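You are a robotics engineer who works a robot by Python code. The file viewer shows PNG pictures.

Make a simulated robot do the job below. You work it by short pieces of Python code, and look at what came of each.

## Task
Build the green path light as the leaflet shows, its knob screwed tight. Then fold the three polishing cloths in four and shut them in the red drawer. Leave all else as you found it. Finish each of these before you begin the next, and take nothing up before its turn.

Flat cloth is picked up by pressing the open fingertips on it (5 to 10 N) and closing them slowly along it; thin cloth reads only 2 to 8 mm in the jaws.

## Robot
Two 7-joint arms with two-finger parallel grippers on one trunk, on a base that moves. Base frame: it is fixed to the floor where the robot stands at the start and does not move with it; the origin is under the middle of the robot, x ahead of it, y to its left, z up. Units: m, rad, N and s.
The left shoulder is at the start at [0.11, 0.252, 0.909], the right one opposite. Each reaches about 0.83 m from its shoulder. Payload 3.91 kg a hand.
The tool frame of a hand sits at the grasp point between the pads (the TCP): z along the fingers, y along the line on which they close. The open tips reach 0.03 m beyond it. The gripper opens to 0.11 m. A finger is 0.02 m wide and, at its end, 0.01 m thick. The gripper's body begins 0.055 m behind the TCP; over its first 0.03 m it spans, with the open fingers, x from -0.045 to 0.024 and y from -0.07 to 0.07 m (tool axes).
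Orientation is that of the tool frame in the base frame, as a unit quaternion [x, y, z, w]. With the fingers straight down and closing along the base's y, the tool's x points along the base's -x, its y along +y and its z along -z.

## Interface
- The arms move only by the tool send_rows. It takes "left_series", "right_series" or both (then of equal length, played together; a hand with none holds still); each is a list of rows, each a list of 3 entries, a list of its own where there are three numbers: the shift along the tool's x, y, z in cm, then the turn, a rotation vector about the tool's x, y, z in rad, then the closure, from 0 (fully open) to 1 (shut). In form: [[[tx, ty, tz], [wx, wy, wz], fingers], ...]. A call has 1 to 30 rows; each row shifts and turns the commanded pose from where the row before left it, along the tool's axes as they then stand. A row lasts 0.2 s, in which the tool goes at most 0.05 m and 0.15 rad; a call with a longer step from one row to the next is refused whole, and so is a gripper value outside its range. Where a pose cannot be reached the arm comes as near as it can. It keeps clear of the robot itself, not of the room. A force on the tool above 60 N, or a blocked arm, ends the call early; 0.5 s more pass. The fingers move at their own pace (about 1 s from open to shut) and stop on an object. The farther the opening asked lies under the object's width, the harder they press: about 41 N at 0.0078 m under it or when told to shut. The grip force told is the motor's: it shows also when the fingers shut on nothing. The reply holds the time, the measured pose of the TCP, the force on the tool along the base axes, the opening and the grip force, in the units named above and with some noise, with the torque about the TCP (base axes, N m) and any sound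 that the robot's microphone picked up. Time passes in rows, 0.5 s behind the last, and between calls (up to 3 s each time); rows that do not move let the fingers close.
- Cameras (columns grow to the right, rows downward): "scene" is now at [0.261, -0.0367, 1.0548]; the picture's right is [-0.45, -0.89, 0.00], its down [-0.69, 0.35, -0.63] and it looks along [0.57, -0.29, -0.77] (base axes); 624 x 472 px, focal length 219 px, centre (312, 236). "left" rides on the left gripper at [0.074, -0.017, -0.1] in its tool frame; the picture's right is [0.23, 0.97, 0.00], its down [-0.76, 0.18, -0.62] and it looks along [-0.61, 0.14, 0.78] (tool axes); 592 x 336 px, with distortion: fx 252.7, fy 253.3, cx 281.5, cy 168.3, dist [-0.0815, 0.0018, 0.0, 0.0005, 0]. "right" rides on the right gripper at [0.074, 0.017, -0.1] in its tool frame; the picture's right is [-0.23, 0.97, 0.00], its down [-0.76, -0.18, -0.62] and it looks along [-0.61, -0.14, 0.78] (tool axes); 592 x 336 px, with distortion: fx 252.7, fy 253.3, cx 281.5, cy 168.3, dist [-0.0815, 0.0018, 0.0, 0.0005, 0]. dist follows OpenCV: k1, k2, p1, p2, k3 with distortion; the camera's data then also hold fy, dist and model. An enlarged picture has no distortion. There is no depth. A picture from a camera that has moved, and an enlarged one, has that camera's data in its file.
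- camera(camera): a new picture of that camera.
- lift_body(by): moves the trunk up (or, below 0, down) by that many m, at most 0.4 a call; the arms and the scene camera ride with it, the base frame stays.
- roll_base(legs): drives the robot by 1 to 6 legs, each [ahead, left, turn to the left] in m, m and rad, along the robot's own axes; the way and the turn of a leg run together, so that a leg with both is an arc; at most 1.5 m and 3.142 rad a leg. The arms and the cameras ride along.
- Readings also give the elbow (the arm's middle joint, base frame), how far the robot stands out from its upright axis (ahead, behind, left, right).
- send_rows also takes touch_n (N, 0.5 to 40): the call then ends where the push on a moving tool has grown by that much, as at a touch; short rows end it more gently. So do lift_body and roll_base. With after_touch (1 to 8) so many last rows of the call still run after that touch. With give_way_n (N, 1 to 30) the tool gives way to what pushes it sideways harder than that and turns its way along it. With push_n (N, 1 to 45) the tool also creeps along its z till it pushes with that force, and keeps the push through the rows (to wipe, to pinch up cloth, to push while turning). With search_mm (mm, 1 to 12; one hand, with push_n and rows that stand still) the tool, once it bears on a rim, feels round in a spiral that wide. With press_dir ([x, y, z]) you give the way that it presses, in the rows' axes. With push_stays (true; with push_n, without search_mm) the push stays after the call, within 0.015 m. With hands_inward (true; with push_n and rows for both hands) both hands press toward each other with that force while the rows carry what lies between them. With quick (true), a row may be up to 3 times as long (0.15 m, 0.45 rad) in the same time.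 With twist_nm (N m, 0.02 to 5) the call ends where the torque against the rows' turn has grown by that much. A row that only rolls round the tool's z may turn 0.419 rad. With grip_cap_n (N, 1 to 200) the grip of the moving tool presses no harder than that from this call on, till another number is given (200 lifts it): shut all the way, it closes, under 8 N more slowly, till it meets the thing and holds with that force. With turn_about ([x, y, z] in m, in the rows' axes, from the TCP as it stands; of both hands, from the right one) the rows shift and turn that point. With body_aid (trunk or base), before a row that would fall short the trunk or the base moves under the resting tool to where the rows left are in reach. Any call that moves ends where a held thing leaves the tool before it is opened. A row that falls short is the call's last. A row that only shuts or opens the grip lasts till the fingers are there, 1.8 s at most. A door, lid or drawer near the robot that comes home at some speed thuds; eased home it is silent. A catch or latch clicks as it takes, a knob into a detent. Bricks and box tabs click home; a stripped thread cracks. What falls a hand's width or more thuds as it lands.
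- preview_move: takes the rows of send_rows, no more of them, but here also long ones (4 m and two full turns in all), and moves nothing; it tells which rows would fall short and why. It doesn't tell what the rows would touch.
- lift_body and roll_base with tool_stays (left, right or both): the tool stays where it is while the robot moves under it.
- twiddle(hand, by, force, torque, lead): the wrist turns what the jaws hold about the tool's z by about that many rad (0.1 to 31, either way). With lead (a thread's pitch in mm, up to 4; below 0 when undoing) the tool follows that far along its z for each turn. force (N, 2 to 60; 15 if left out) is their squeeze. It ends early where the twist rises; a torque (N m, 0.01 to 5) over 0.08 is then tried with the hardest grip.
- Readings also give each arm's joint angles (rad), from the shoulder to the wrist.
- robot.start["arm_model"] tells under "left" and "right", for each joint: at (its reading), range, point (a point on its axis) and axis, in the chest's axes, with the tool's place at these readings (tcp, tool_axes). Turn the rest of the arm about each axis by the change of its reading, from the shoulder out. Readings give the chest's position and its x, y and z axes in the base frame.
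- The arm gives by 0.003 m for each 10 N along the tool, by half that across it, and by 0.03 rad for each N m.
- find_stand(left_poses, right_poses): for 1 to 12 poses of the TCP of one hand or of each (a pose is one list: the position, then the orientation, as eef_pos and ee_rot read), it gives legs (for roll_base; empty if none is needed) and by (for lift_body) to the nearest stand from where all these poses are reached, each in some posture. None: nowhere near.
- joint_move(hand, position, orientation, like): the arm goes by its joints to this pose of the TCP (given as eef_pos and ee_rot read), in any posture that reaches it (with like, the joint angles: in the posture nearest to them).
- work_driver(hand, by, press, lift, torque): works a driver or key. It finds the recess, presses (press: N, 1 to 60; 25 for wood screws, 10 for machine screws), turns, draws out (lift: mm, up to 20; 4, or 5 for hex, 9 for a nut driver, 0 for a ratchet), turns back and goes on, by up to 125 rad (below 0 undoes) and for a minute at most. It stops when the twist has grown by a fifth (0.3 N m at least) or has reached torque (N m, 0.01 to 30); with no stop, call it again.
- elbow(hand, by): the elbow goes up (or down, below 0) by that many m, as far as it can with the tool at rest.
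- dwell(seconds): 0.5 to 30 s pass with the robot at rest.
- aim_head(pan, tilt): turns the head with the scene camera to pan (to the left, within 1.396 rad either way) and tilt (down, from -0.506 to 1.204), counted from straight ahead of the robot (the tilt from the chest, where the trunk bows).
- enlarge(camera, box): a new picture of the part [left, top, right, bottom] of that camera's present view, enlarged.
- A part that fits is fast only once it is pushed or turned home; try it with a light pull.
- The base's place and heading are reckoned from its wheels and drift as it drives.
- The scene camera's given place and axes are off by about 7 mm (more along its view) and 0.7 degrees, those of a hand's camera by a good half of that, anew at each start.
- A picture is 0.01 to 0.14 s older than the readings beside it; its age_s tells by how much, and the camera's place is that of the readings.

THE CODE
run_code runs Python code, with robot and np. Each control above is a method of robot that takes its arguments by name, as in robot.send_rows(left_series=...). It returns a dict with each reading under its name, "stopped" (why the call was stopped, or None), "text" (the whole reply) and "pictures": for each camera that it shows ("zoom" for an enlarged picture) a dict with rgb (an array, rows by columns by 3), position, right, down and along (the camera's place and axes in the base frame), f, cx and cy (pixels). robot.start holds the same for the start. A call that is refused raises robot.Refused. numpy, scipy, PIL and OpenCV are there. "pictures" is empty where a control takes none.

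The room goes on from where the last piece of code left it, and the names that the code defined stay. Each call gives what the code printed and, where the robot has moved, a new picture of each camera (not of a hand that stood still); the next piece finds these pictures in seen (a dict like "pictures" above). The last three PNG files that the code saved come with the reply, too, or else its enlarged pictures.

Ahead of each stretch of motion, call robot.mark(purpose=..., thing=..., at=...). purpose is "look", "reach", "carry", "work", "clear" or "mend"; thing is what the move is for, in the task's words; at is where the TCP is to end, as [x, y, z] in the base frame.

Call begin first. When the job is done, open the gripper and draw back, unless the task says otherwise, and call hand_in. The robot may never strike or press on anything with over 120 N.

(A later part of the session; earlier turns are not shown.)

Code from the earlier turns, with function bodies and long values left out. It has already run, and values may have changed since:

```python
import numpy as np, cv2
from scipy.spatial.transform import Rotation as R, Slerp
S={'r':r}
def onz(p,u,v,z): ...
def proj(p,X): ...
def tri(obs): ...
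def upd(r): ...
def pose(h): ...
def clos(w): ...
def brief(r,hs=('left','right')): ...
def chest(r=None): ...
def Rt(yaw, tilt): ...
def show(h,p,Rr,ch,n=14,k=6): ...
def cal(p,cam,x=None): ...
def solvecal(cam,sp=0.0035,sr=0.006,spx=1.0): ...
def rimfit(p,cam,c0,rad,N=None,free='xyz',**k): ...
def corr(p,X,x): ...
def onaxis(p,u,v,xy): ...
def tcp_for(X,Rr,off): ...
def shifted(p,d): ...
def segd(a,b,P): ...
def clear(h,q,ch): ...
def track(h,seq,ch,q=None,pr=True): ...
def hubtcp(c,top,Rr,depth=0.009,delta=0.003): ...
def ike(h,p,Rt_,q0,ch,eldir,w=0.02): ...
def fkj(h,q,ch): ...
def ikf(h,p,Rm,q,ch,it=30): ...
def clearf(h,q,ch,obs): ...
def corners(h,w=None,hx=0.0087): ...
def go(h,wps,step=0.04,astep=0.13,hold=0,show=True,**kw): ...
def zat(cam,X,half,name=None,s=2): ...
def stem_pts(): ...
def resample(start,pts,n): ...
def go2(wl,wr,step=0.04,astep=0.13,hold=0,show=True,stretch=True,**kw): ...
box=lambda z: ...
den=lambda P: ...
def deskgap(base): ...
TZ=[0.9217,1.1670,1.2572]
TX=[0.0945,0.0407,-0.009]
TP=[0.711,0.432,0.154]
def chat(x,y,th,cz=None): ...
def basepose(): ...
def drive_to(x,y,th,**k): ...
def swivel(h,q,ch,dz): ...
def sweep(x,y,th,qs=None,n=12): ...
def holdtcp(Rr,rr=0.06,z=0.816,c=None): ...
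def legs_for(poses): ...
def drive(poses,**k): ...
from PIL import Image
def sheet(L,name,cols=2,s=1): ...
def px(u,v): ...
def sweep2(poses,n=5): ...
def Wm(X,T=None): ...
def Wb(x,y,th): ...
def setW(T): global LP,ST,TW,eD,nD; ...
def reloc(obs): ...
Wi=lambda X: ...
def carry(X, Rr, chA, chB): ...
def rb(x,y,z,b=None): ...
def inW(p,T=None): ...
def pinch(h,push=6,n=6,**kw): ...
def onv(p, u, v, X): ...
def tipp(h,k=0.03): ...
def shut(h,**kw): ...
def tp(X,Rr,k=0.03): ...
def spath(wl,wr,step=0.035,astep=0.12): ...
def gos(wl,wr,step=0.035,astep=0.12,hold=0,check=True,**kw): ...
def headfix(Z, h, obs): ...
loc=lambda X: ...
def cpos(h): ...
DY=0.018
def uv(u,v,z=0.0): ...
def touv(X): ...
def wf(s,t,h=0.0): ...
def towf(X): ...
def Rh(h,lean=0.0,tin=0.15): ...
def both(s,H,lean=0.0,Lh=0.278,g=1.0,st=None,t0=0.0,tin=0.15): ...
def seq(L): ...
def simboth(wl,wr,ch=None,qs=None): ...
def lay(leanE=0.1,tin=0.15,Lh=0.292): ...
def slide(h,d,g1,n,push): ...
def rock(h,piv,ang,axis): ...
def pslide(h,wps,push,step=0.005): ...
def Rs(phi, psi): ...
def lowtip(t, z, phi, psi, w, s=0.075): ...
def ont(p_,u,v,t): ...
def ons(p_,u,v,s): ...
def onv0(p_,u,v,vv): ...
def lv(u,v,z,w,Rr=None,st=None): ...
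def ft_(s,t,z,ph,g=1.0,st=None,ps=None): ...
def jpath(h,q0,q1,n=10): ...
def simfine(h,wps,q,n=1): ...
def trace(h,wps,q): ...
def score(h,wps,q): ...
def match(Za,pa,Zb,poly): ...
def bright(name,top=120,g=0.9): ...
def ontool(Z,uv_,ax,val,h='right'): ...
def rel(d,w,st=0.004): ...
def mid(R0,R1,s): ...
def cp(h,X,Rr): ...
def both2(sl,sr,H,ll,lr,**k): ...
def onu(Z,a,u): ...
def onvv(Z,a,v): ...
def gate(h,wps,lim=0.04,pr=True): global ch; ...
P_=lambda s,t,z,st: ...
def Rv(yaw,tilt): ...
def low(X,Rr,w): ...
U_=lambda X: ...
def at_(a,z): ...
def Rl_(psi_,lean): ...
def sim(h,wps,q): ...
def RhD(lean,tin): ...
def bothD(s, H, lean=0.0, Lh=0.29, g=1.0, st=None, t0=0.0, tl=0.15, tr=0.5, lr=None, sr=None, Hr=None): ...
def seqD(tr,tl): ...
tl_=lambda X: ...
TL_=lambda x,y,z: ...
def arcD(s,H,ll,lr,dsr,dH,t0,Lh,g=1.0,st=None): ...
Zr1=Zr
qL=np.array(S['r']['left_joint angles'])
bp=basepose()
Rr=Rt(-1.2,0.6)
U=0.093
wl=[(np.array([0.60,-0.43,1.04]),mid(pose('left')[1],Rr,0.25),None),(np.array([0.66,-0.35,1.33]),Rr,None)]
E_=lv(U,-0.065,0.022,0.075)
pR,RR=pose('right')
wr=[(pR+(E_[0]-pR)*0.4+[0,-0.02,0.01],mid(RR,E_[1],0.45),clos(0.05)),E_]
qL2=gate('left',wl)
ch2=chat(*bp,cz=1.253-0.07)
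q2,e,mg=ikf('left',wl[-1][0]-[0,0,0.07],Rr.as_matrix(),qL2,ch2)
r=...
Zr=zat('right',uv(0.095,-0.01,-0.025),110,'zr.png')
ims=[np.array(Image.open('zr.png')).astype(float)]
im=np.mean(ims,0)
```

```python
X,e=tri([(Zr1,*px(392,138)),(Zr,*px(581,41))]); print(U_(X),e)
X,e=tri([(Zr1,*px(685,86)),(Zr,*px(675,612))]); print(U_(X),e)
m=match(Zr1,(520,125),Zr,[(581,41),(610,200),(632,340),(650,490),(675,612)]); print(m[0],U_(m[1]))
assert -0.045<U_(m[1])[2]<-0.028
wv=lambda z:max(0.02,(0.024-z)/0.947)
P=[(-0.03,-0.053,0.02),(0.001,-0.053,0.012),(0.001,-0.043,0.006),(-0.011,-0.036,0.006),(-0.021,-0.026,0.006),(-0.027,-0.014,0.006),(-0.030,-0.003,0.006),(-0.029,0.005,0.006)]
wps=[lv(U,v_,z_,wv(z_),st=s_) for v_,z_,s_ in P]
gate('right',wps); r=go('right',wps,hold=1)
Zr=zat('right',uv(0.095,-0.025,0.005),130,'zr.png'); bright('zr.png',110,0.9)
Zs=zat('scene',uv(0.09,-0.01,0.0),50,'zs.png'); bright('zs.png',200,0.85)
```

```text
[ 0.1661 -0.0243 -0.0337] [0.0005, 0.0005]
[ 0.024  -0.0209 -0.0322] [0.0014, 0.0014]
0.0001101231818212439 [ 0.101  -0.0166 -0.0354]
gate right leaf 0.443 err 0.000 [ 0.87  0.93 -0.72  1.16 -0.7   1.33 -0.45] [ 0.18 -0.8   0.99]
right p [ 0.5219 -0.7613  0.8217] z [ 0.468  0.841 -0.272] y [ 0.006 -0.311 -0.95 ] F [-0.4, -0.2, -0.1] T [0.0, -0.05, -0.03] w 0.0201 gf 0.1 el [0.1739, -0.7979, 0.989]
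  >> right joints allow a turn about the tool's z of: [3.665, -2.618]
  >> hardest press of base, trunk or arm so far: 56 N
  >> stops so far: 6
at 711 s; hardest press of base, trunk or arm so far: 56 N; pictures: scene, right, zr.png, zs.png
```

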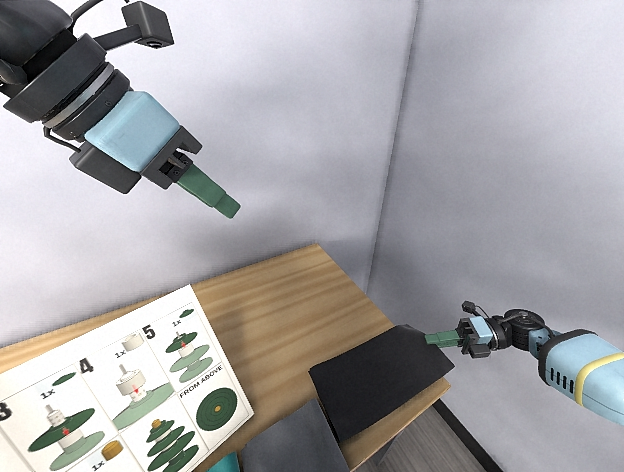

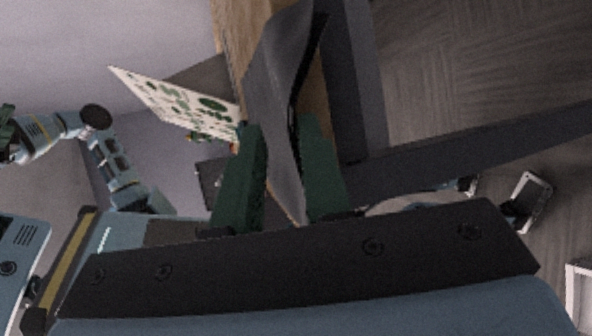

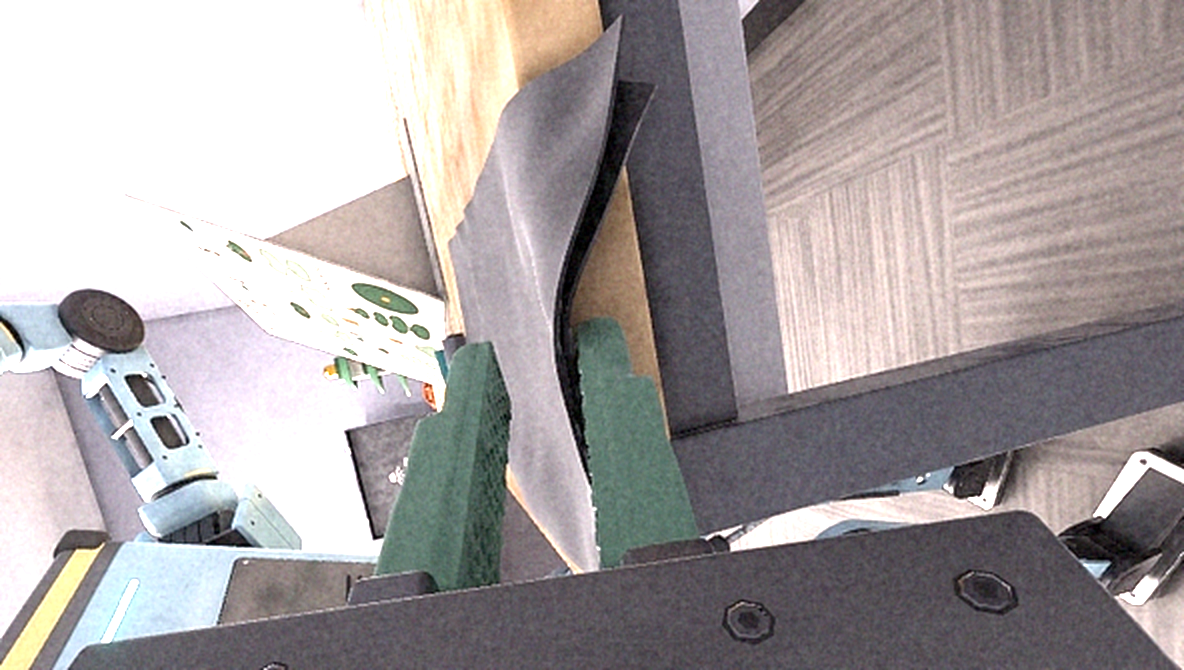

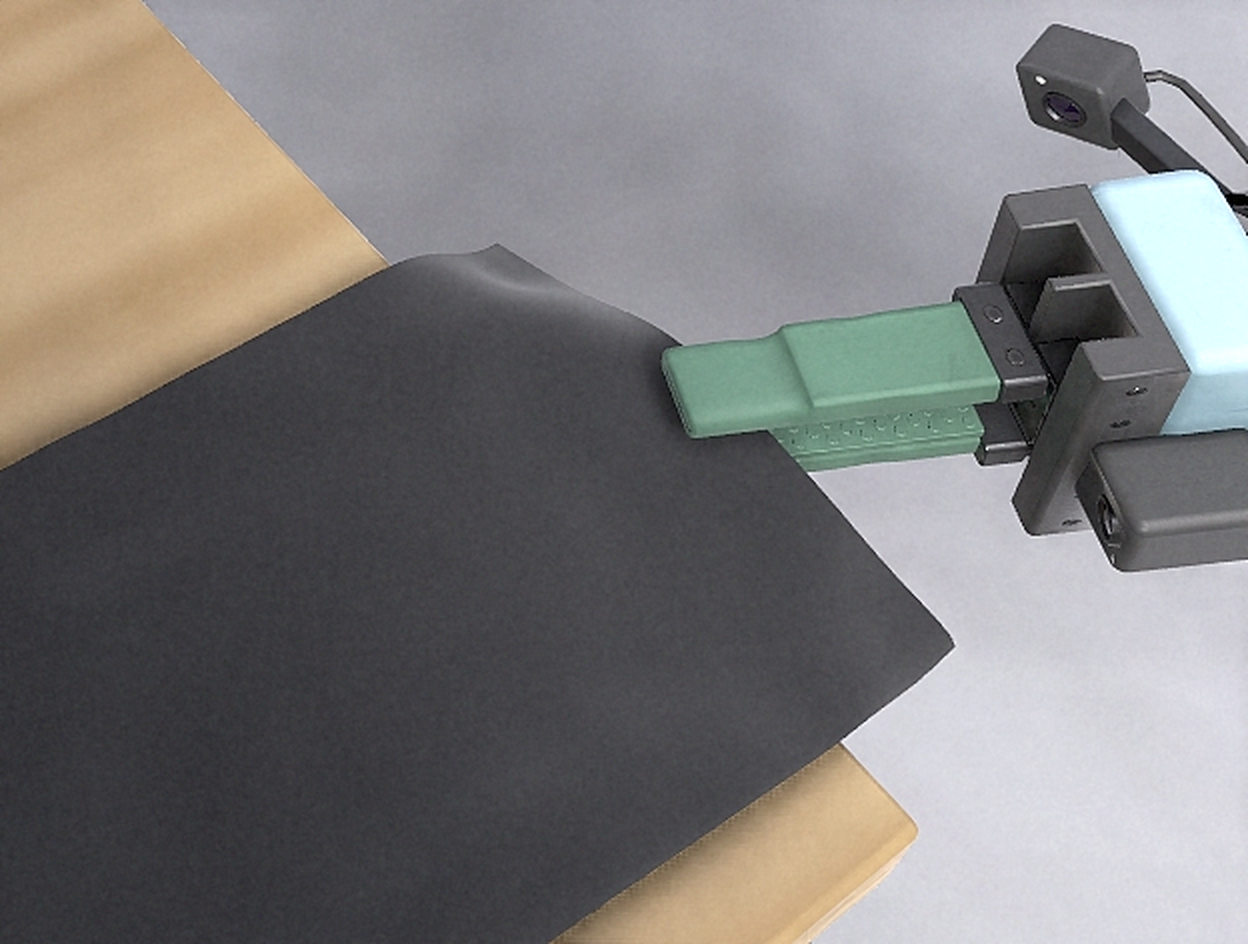

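```python
robot.mark(purpose='work',thing='dark polishing cloth: second fold',at=[float(x) for x in uv(0.1,0.25,0.04)])
r=go('right',[lv(U,-0.027,0.005,0.016,st=0.002)],show=False); r=shut('right')
Zr=zat('right',uv(0.095,-0.025,0.012),110,'zr.png'); bright('zr.png',110,0.9)
Zs=zat('scene',uv(0.09,-0.01,0.0),50,'zs.png'); bright('zs.png',200,0.85)
print(((proj(Zs,corners('right'))+0.25)*2).round(0).tolist(), U_(tipp('right')))
```

```text
right p [ 0.5225 -0.76    0.8202] z [ 0.463  0.841 -0.279] y [ 0.006 -0.317 -0.948] F [-0.4, -0.5, -0.2] T [0.02, -0.05, 0.0] w 0.0027 gf 41.0 el [0.1761, -0.798, 0.9889]
  >> right joints allow a turn about the tool's z of: [3.665, -2.618]
  >> hardest press of base, trunk or arm so far: 56 N
  >> stops so far: 6
[[654.0, 385.0], [679.0, 453.0], [653.0, 389.0], [679.0, 457.0]] [ 0.093  -0.0244  0.0118]
at 712 s; hardest press of base, trunk or arm so far: 56 N; pictures: scene, right, zr.png, zs.png
```

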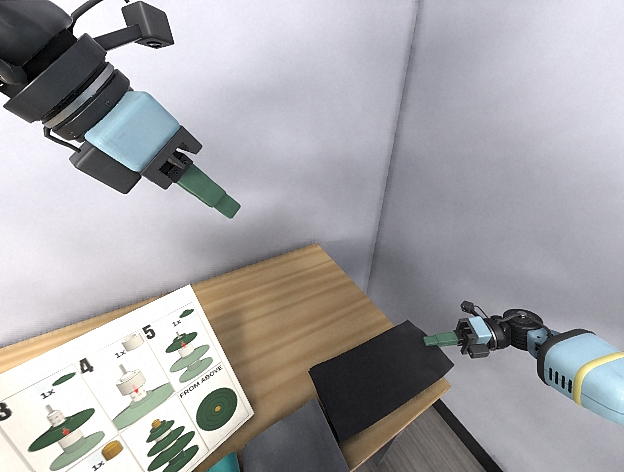

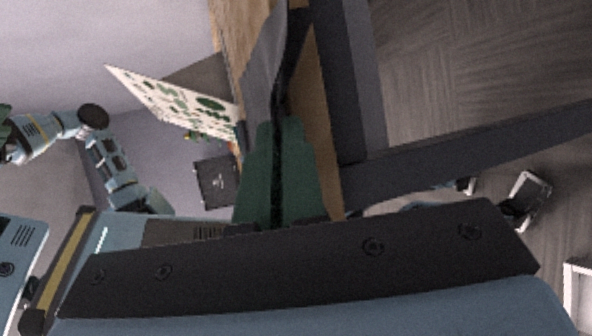

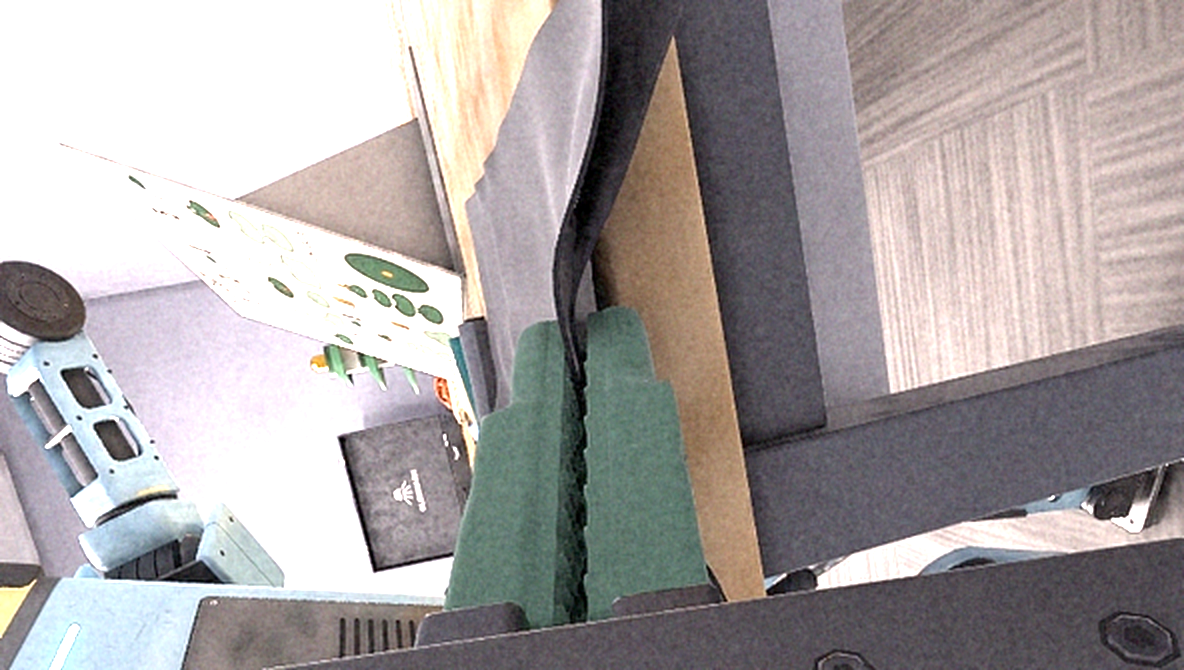

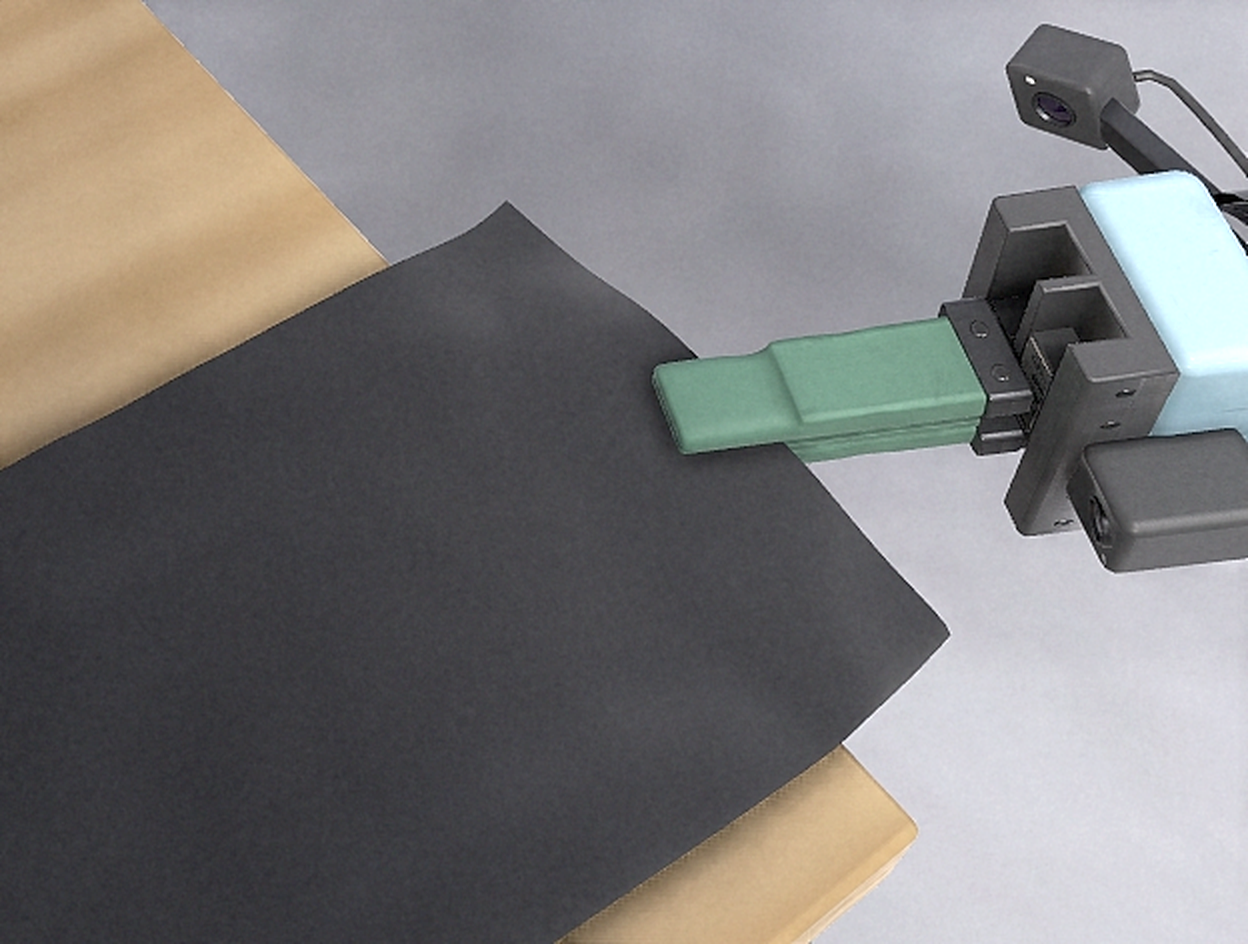

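```python
WF=dict(O=uv(0.1024,0.127),f=DY-0.056); psi=0.445; print(towf(tipp('right')))
A_=[(-0.134,0.035,1.05),(-0.105,0.077,0.9),(-0.05,0.10,0.85),(0,0.085,0.85),(0.03,0.071,0.7),(0.055,0.054,0.55),(0.075,0.037,0.4)]
B_=[(0.091,0.023,0.2),(0.104,0.019,-0.2),(0.115,0.018,-0.68)]
gate('right',[ft_(0,*a) for a in A_+B_])
r=go('right',[ft_(0,*a) for a in A_],step=0.02,astep=0.1,hold=2)
Zr=zat('right',wf(0,0.08,0.01),168,'zr.png'); bright('zr.png',150,0.9)
Zs=zat('scene',wf(0,0.06,0.0),55,'zs.png'); bright('zs.png',170,0.85)
Zl=zat('left',wf(0,0.06,0.0),60,'zl.png'); bright('zl.png',170,0.85)
```

```text
[-0.001  -0.1517  0.0118]
gate right leaf 0.092 err 0.000 [ 1.73  0.05 -2.03  1.99 -2.38  1.96  1.55] [ 0.46 -0.63  1.08]
right p [ 0.5328 -0.518   0.862 ] z [ 0.446  0.332 -0.831] y [-0.039 -0.92  -0.389] F [-0.3, -0.5, -0.1] T [0.09, -0.08, 0.03] w 0.0027 gf 40.8 el [0.2268, -0.796, 0.997]
  >> right joints allow a turn about the tool's z of: [2.967, -5.061]
  >> hardest press of base, trunk or arm so far: 56 N
  >> stops so far: 6
at 717 s; hardest press of base, trunk or arm so far: 56 N; pictures: scene, right, zr.png, zs.png, zl.png
```

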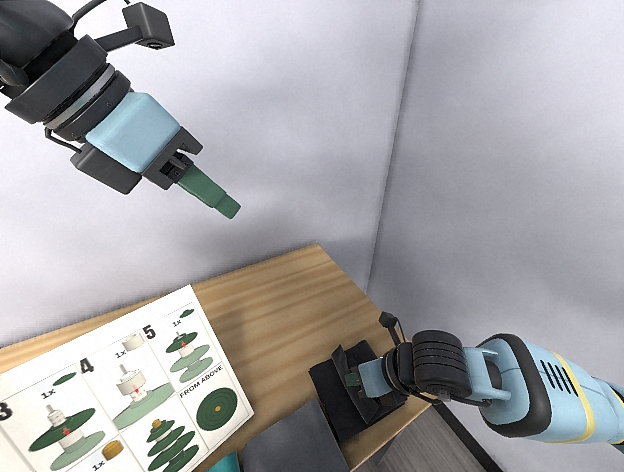

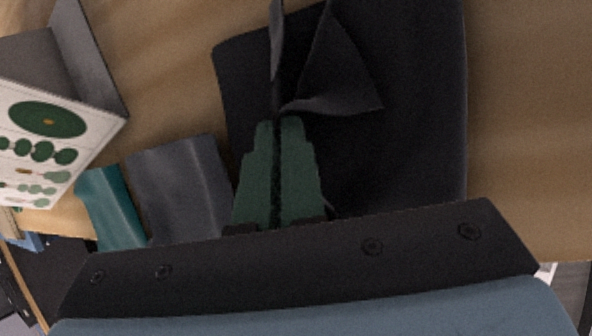

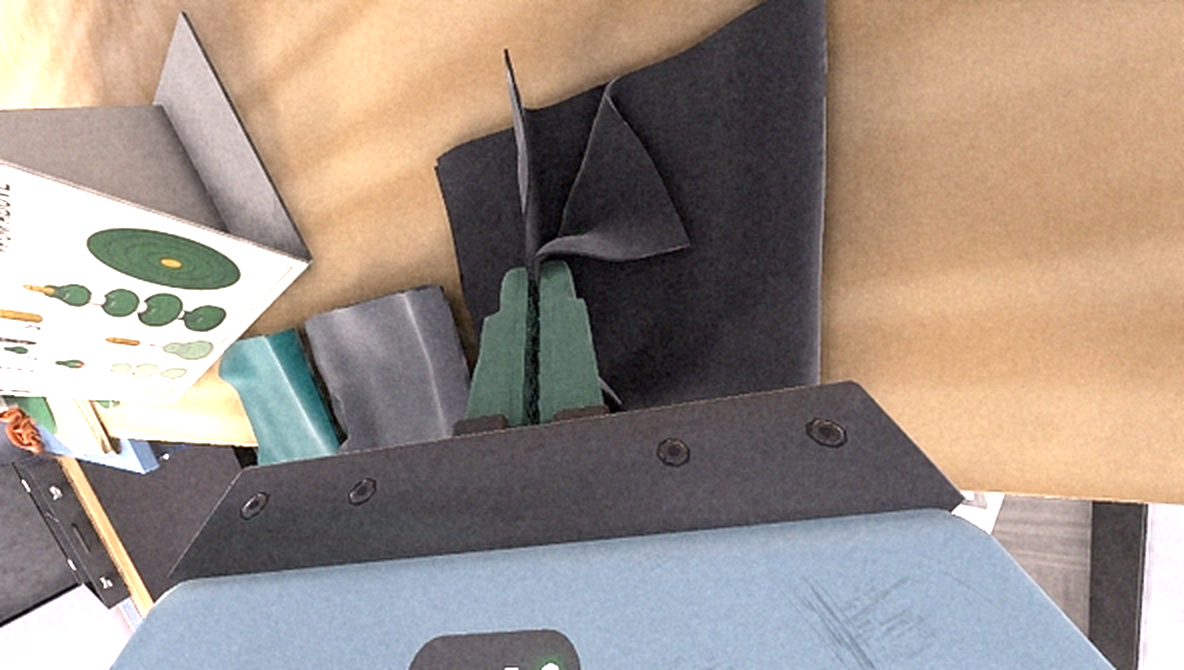

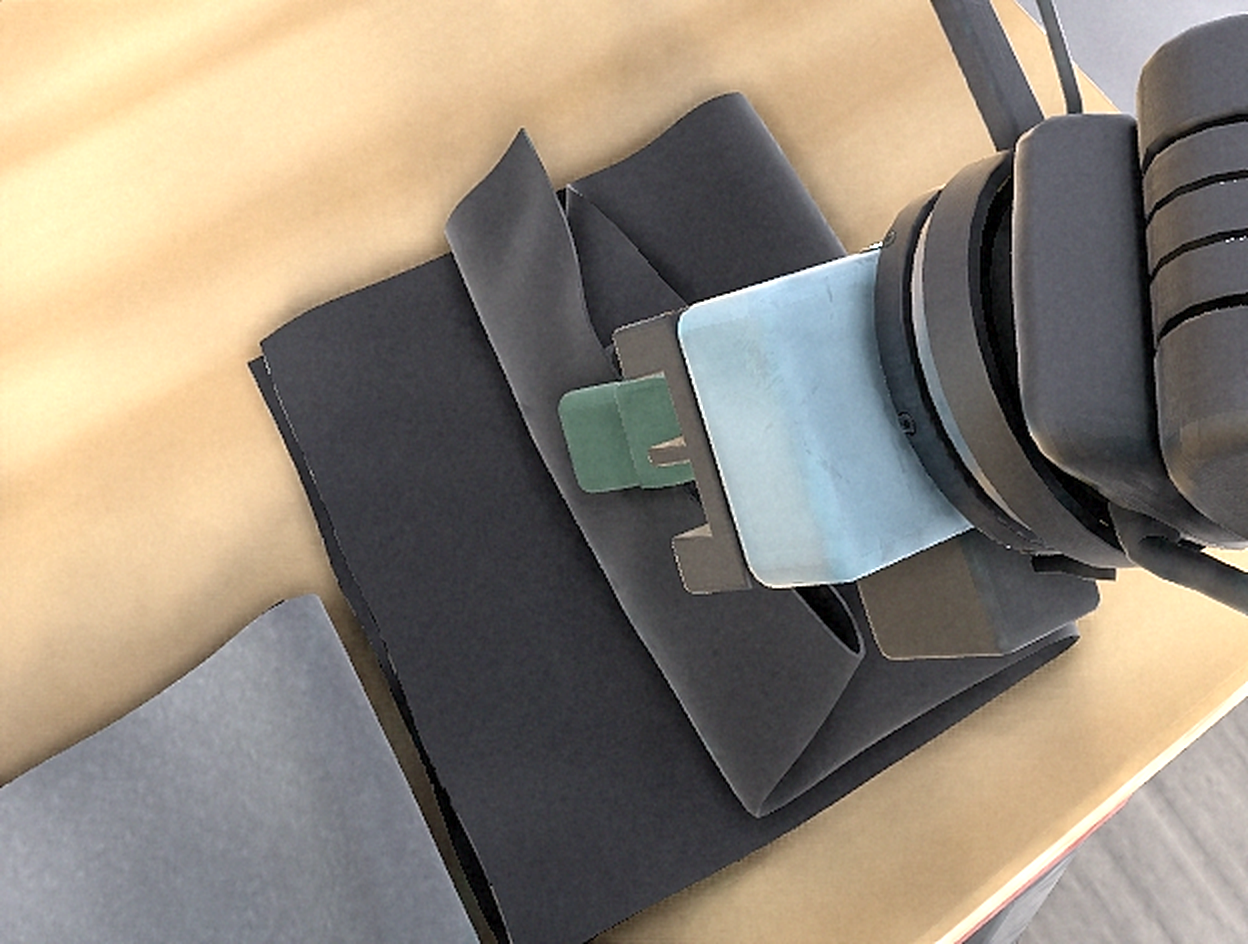

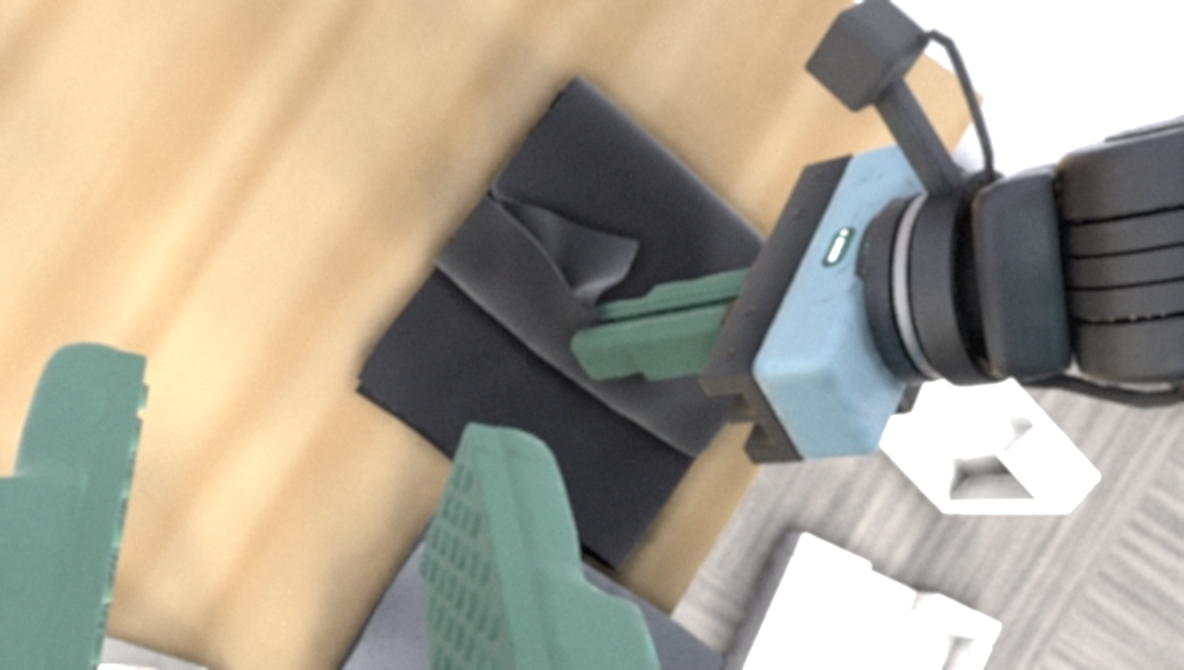

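```python
for a in [(825,30,0.808),(820,375,0.808),(437,160,0.803),(435,170,0.801),(465,300,0.803),(615,78,0.81),(700,42,0.81)]:
    print(a,towf(onz(Zr,*px(*a[:2]),a[2])).round(4))
Zf=dict(Zs); 
for a in [(248,362,0.801),(261,343,0.804),(740,93,0.81),(1078,632,0.808),(760,815,0.812),(447,228,0.812)]:
    print('head',a,towf(onz(Zf,*px(*a[:2]),a[2])).round(4))
print(towf(tipp('right')), ((proj(Zs,corners('right'))+0.25)*2).round(0).tolist())
```

```text
(825, 30, 0.808) [ 0.0587 -0.0188  0.008 ]
(820, 375, 0.808) [-0.0496 -0.014   0.008 ]
(437, 160, 0.803) [0.0707 0.1404 0.003 ]
(435, 170, 0.801) [0.0673 0.1451 0.001 ]
(465, 300, 0.803) [-0.0031  0.1454  0.003 ]
(615, 78, 0.81) [0.0693 0.0427 0.01  ]
(700, 42, 0.81) [0.0688 0.0138 0.01  ]
head (248, 362, 0.801) [0.0668 0.1392 0.001 ]
head (261, 343, 0.804) [0.0684 0.1345 0.004 ]
head (740, 93, 0.81) [ 0.0691 -0.0236  0.01  ]
head (1078, 632, 0.808) [-0.0765 -0.0163  0.008 ]
head (760, 815, 0.812) [-0.0733  0.0752  0.012 ]
head (447, 228, 0.812) [0.0706 0.0758 0.012 ]
[0.0002 0.0752 0.0371] [[576.0, 397.0], [598.0, 479.0], [584.0, 394.0], [607.0, 477.0]]
at 717 s; hardest press of base, trunk or arm so far: 56 N; pictures: none, as the robot has not moved
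```

```python
B_=[(0.095,0.024,0.2),(0.109,0.019,-0.2),(0.121,0.018,-0.68)]
wps=[ft_(0,*a,st=0.008) for a in B_]
out=[ft_(0,0.124,0.021,-0.68,g=clos(0.014),st=0.001),ft_(0,0.154,0.024,-0.68,g=clos(0.014),st=0.008),ft_(0,0.165,0.07,-0.5,g=clos(0.02),st=0.02)]
gate('right',wps+out)
r=go('right',wps,astep=0.1,hold=2)
Zr=zat('right',wf(0,0.11,0.01),168,'zr.png'); bright('zr.png',150,0.9)
Zs=zat('scene',wf(0,0.06,0.0),55,'zs.png'); bright('zs.png',170,0.85)
Zl=zat('left',wf(0,0.06,0.0),60,'zl.png'); bright('zl.png',170,0.85)
```

```text
gate right leaf 0.084 err 0.000 [ 1.76  0.03 -1.84  2.07 -2.28  1.97  1.57] [ 0.47 -0.62  1.1 ]
right p [ 0.5355 -0.4454  0.8392] z [ 0.406 -0.584 -0.703] y [-0.031 -0.777  0.628] F [-0.2, 0.0, -0.4] T [0.0, -0.07, 0.03] w 0.0027 gf 40.9 el [0.4559, -0.6301, 1.0589]
  >> right joints allow a turn about the tool's z of: [1.396, -2.793]
  >> hardest press of base, trunk or arm so far: 56 N
  >> stops so far: 6
at 720 s; hardest press of base, trunk or arm so far: 56 N; pictures: scene, right, zr.png, zs.png, zl.png
```

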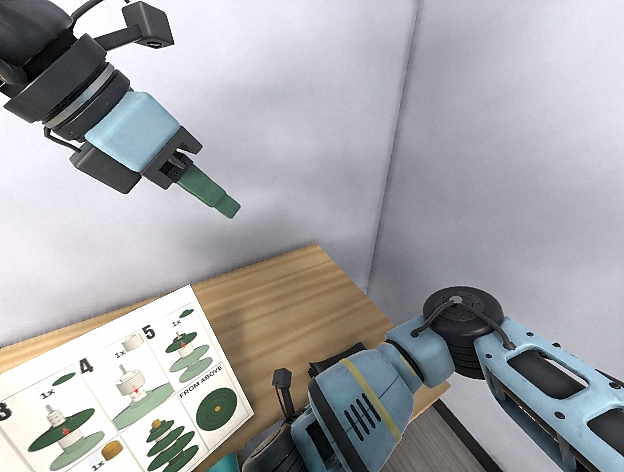

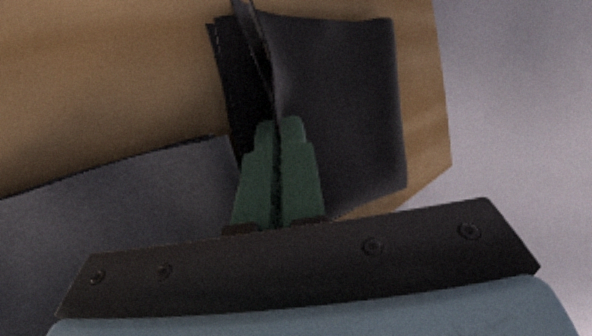

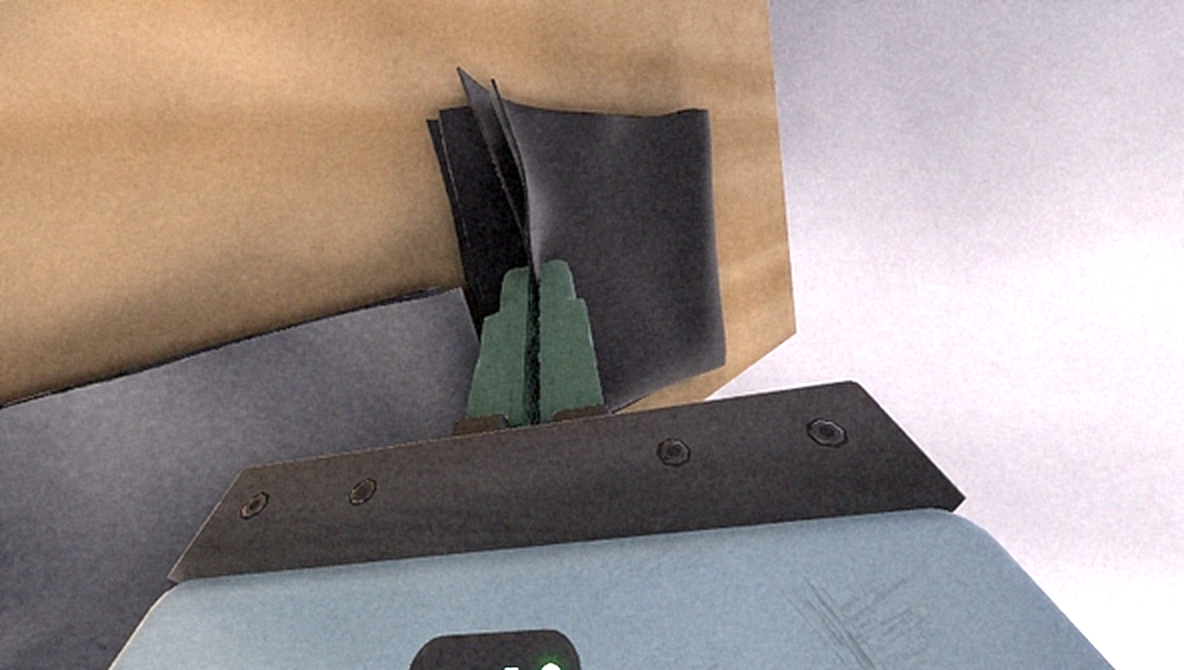

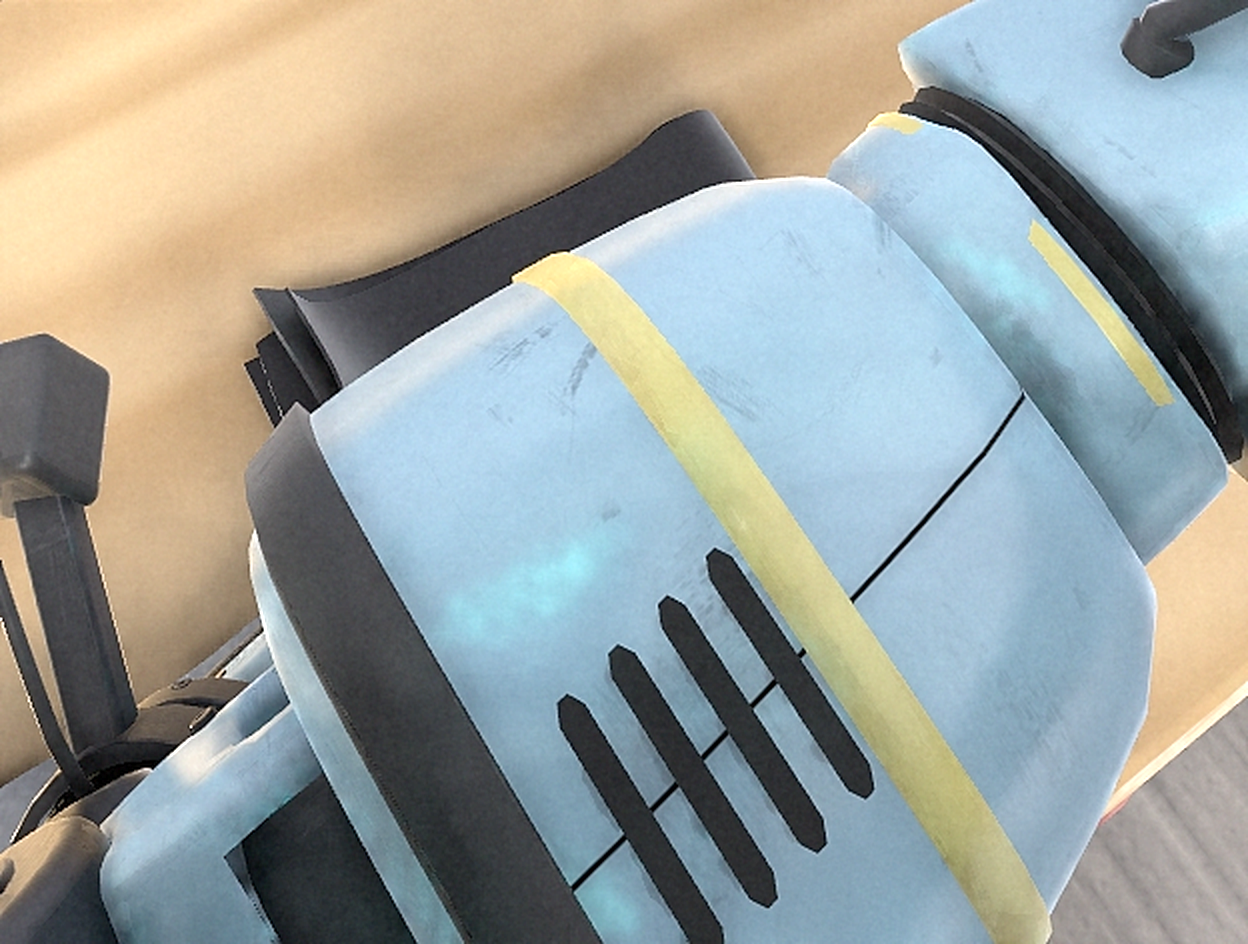

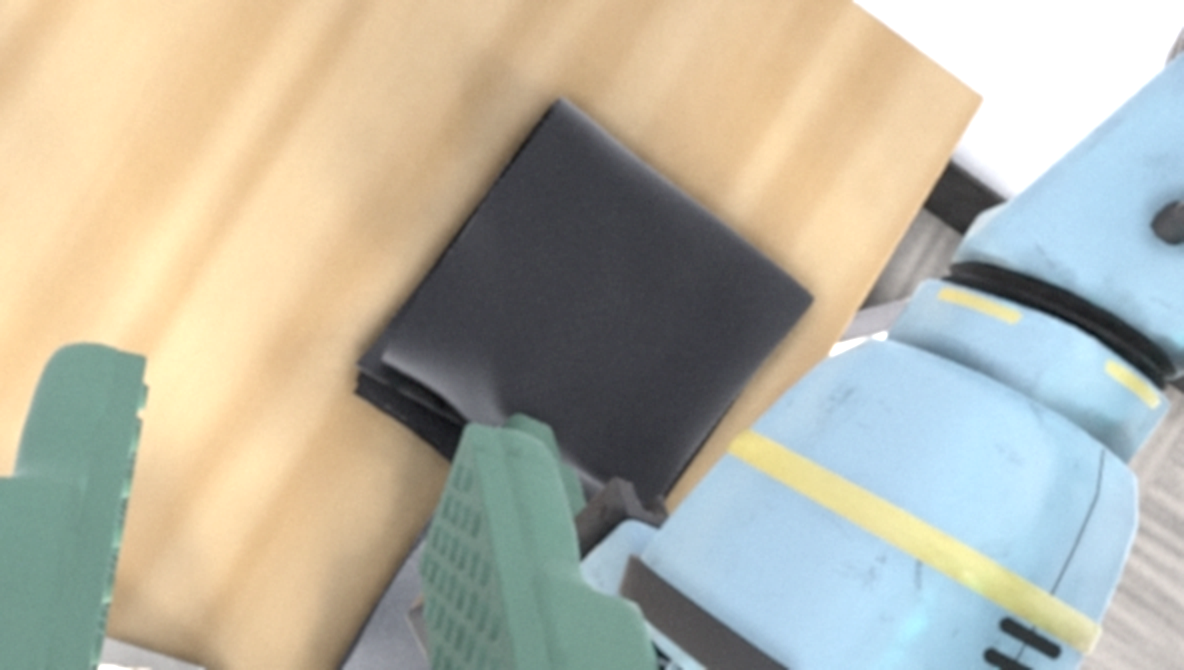

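```python
RP=Rt(DY-0.056,0.0); Pc=wf(-0.018,0.063,0.0); gP=clos(0.064)
up=[(tp(wf(-0.01,0.12,0.075),mid(out[-1][1],RP,0.55)),mid(out[-1][1],RP,0.55),clos(0.045)),(tp(Pc+[0,0,0.05],RP),RP,gP)]
ch=chest(); q=gate('right',out+up); trace('right',[(tp(Pc+[0,0,0.005],RP),RP,gP),(tp(Pc+[-0.06,-0.006,0.005],RP),Rt(DY,0),gP)],q)
robot.mark(purpose='clear',thing='dark polishing cloth',at=[float(x) for x in out[-1][0]])
r=go('right',out,show=False)
robot.mark(purpose='reach',thing='folded dark polishing cloth',at=[float(x) for x in tp(Pc,RP)])
r=go('right',up,step=0.03,hold=1)
Zr=zat('right',wf(0,0.06,0.01),168,'zr.png'); bright('zr.png',150,0.9)
Zs=zat('scene',wf(0,0.06,0.0),55,'zs.png'); bright('zs.png',170,0.85)
Zl=zat('left',wf(0,0.06,0.0),60,'zl.png'); bright('zl.png',170,0.85)
```

```text
gate right leaf 0.084 err 0.000 [ 1.67  0.61 -1.56  2.07 -1.87  1.55  1.12] [ 0.36 -0.78  1.09]
   [ 0.528 -0.52   0.835] e 0.000 mg 0.46 leaf 0.165 [ 1.6   0.59 -1.61  2.01 -1.96  1.48  1.09] el [ 0.35 -0.77  1.06]
   [ 0.468 -0.526  0.835] e 0.000 mg 0.29 leaf 0.173 [ 1.57  0.71 -1.65  2.22 -2.02  1.49  1.14] el [ 0.32 -0.79  1.06]
right p [ 0.5269 -0.5189  0.8797] z [ 0.002  0.006 -1.   ] y [-0.044 -0.999 -0.006] F [-0.4, -0.4, -0.1] T [0.05, -0.09, 0.01] w 0.0639 gf 0.1 el [0.3739, -0.7759, 1.1501]
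  >> right joints allow a turn about the tool's z of: [1.92, -4.189]
  >> hardest press of base, trunk or arm so far: 56 N
  >> stops so far: 6
at 725 s; hardest press of base, trunk or arm so far: 56 N; pictures: scene, right, zr.png, zs.png, zl.png
```

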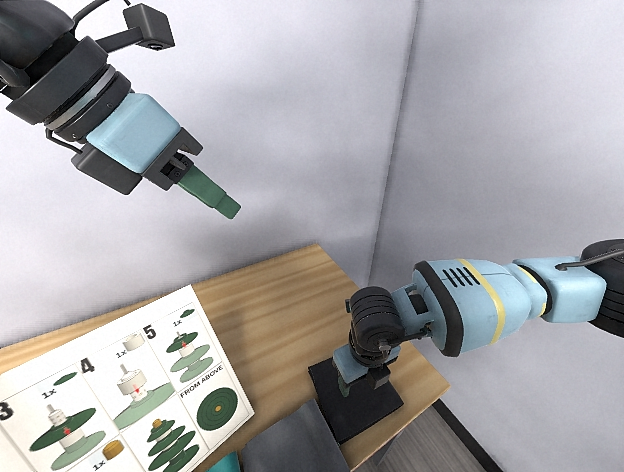

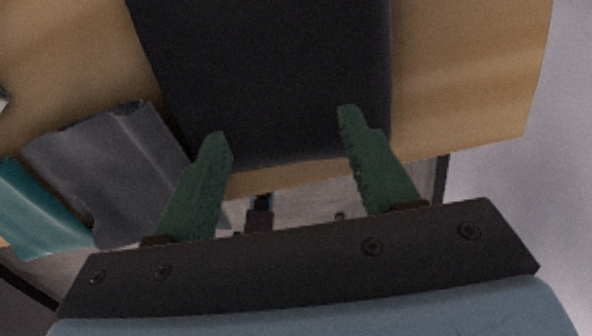

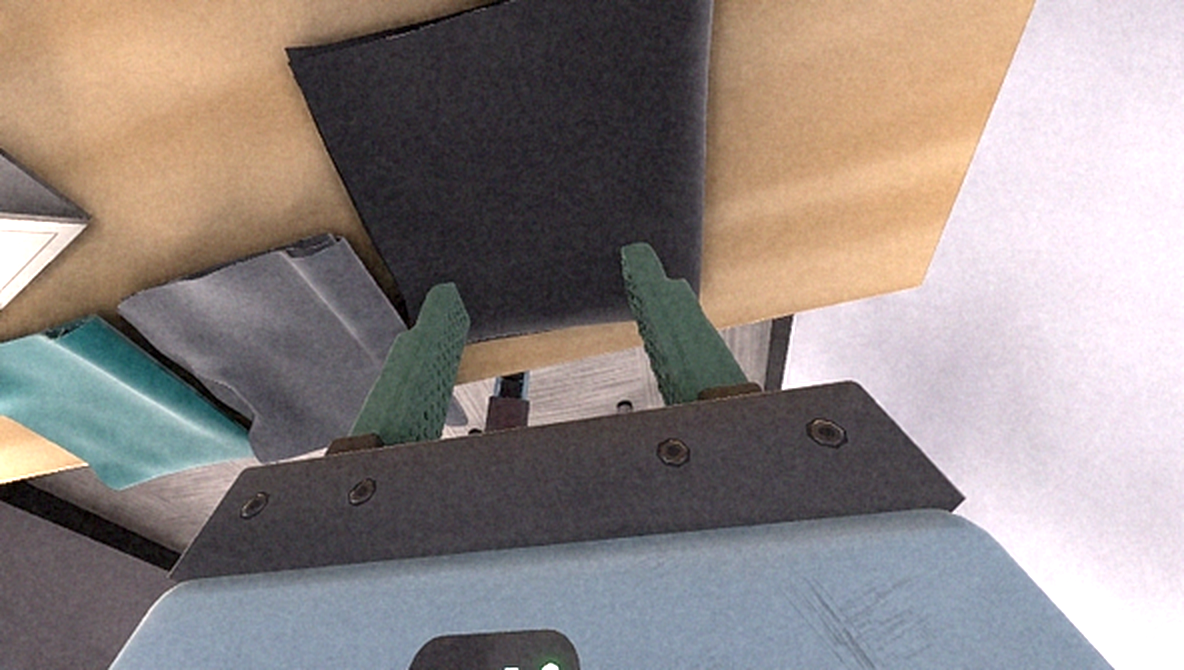

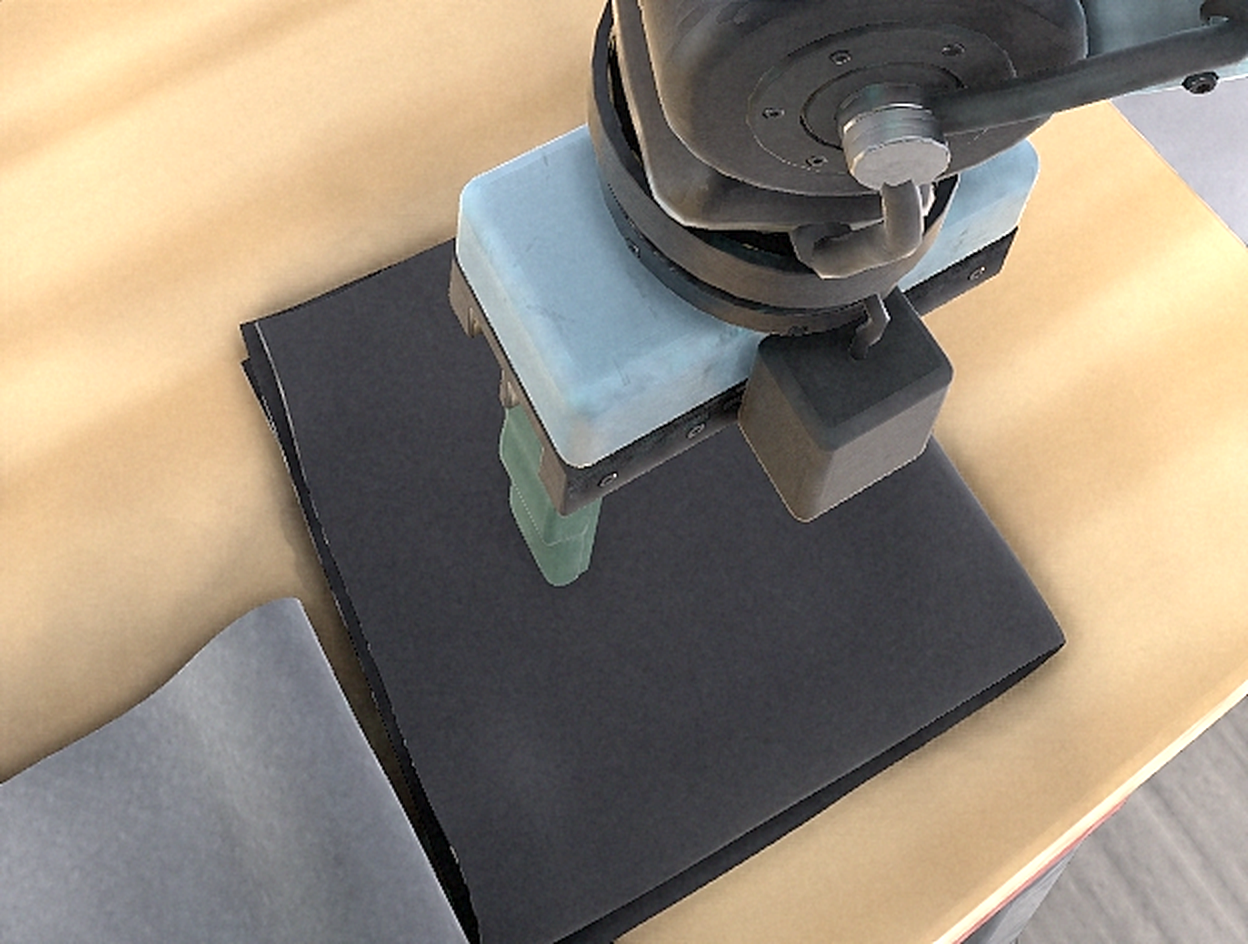

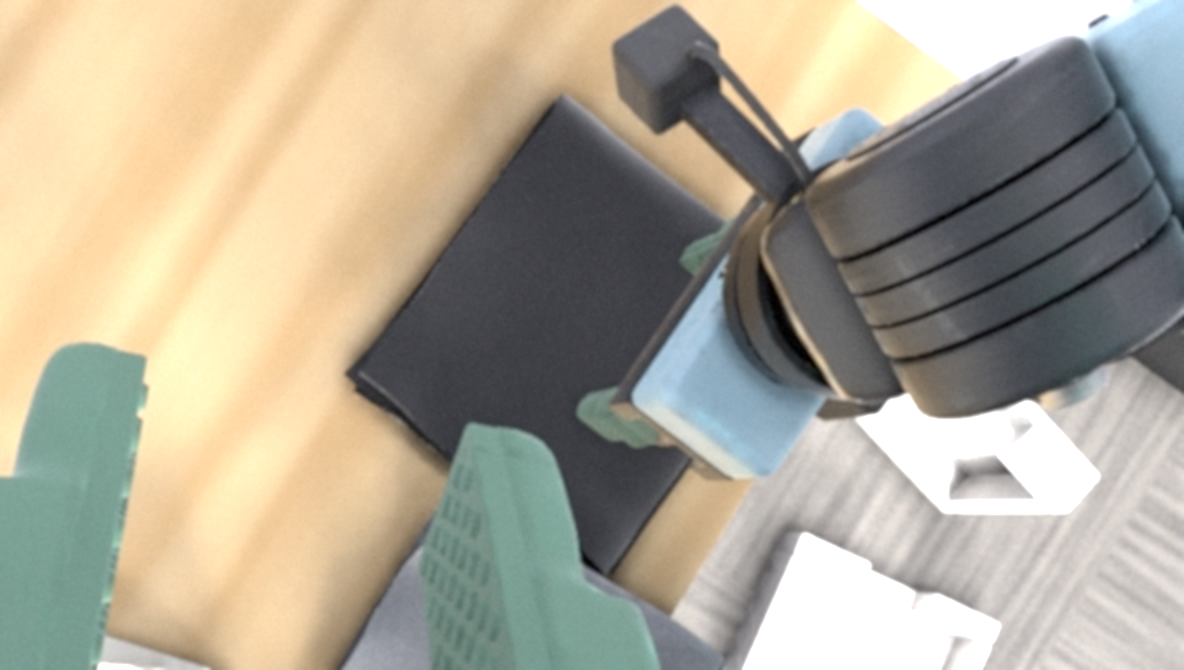

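```python
fe=[U_(onz(Zr,*px(*a),0.803)) for a in [(470,342),(630,320)]]; de=[U_(onz(Zr,*px(*a),0.80)) for a in [(460,383),(640,347),(920,285)]]
print(fe,de,U_(onz(Zr,*px(287,48),0.808)),U_(onz(Zr,*px(708,0),0.808)),U_(tipp('right')))
du=-(np.mean([f[0] for f in fe])-np.mean([d[0] for d in de[:2]])+0.030); print(du); assert -0.07<du<-0.05
r=go('right',[(tp(Pc+[0,0,0.022],RP),RP,gP)],step=0.03,show=False)
r=go('right',[(tp(Pc+[0,0,-0.002],RP),RP,gP)],step=0.004,touch_n=2)
print(U_(tipp('right')))
robot.mark(purpose='work',thing='folded dark polishing cloth: slide to the desk edge',at=[float(x) for x in tp(Pc+[du,-0.012,0.004],RP)])
p,Rr=pose('right'); d=R.from_euler('z',DY).apply([du,-0.012,0])
r=pslide('right',[(p+d*[0.3,0.8,0],R.from_euler('z',0.017)*Rr,gP),(p+d,R.from_euler('z',0.05)*Rr,gP)],2.5,step=0.0065); print(U_(tipp('right')))
Zr=zat('right',uv(0.0,0.18,0.0),168,'zr.png'); bright('zr.png',150,0.9)
Zl=zat('left',uv(0.03,0.2,0.0),60,'zl.png'); bright('zl.png',170,0.85)
```

```text
[array([0.0359, 0.2524, 0.003 ]), array([0.0254, 0.1575, 0.003 ])] [array([0.0022, 0.2747, 0.    ]), array([0.0006, 0.1541, 0.    ]), array([0.0029, 0.0039, 0.    ])] [0.1834 0.2585 0.008 ] [0.154  0.1152 0.008 ] [0.0874 0.1917 0.0497]
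-0.05925
STOPPED: stopped in row 6 (right hand): the force on the tool changed by as much as was asked; the commanded pose now lies on the row's line, as far along as the tool got
right p [ 0.5284 -0.519   0.8336] z [-0.002 -0.002 -1.   ] y [-0.034 -0.999  0.002] F [-0.5, -0.8, 1.6] T [0.08, -0.11, 0.01] w 0.0639 gf 0.1 el [0.378, -0.769, 1.1229]
  >> right joints allow a turn about the tool's z of: [1.92, -4.189]
  >> hardest press of base, trunk or arm so far: 56 N
  >> stops so far: 6
  >> stopped in row 6 (right hand): the force on the tool changed by as much as was asked; the commanded pose now lies on the row's line, as far along as the tool got
[0.0888 0.1914 0.0036]
right p [ 0.4693 -0.5317  0.8334] z [ 0.004 -0.002 -1.   ] y [ 0.01  -1.     0.002] F [1.0, -0.4, 3.3] T [0.17, -0.09, -0.02] w 0.0639 gf 0.1 el [0.342, -0.7949, 1.121]
  >> right joints allow a turn about the tool's z of: [1.92, -4.363]
  >> hardest press of base, trunk or arm so far: 56 N
  >> stops so far: 6
[0.0297 0.1797 0.0034]
at 730 s; hardest press of base, trunk or arm so far: 56 N; pictures: scene, right, zr.png, zl.png
```

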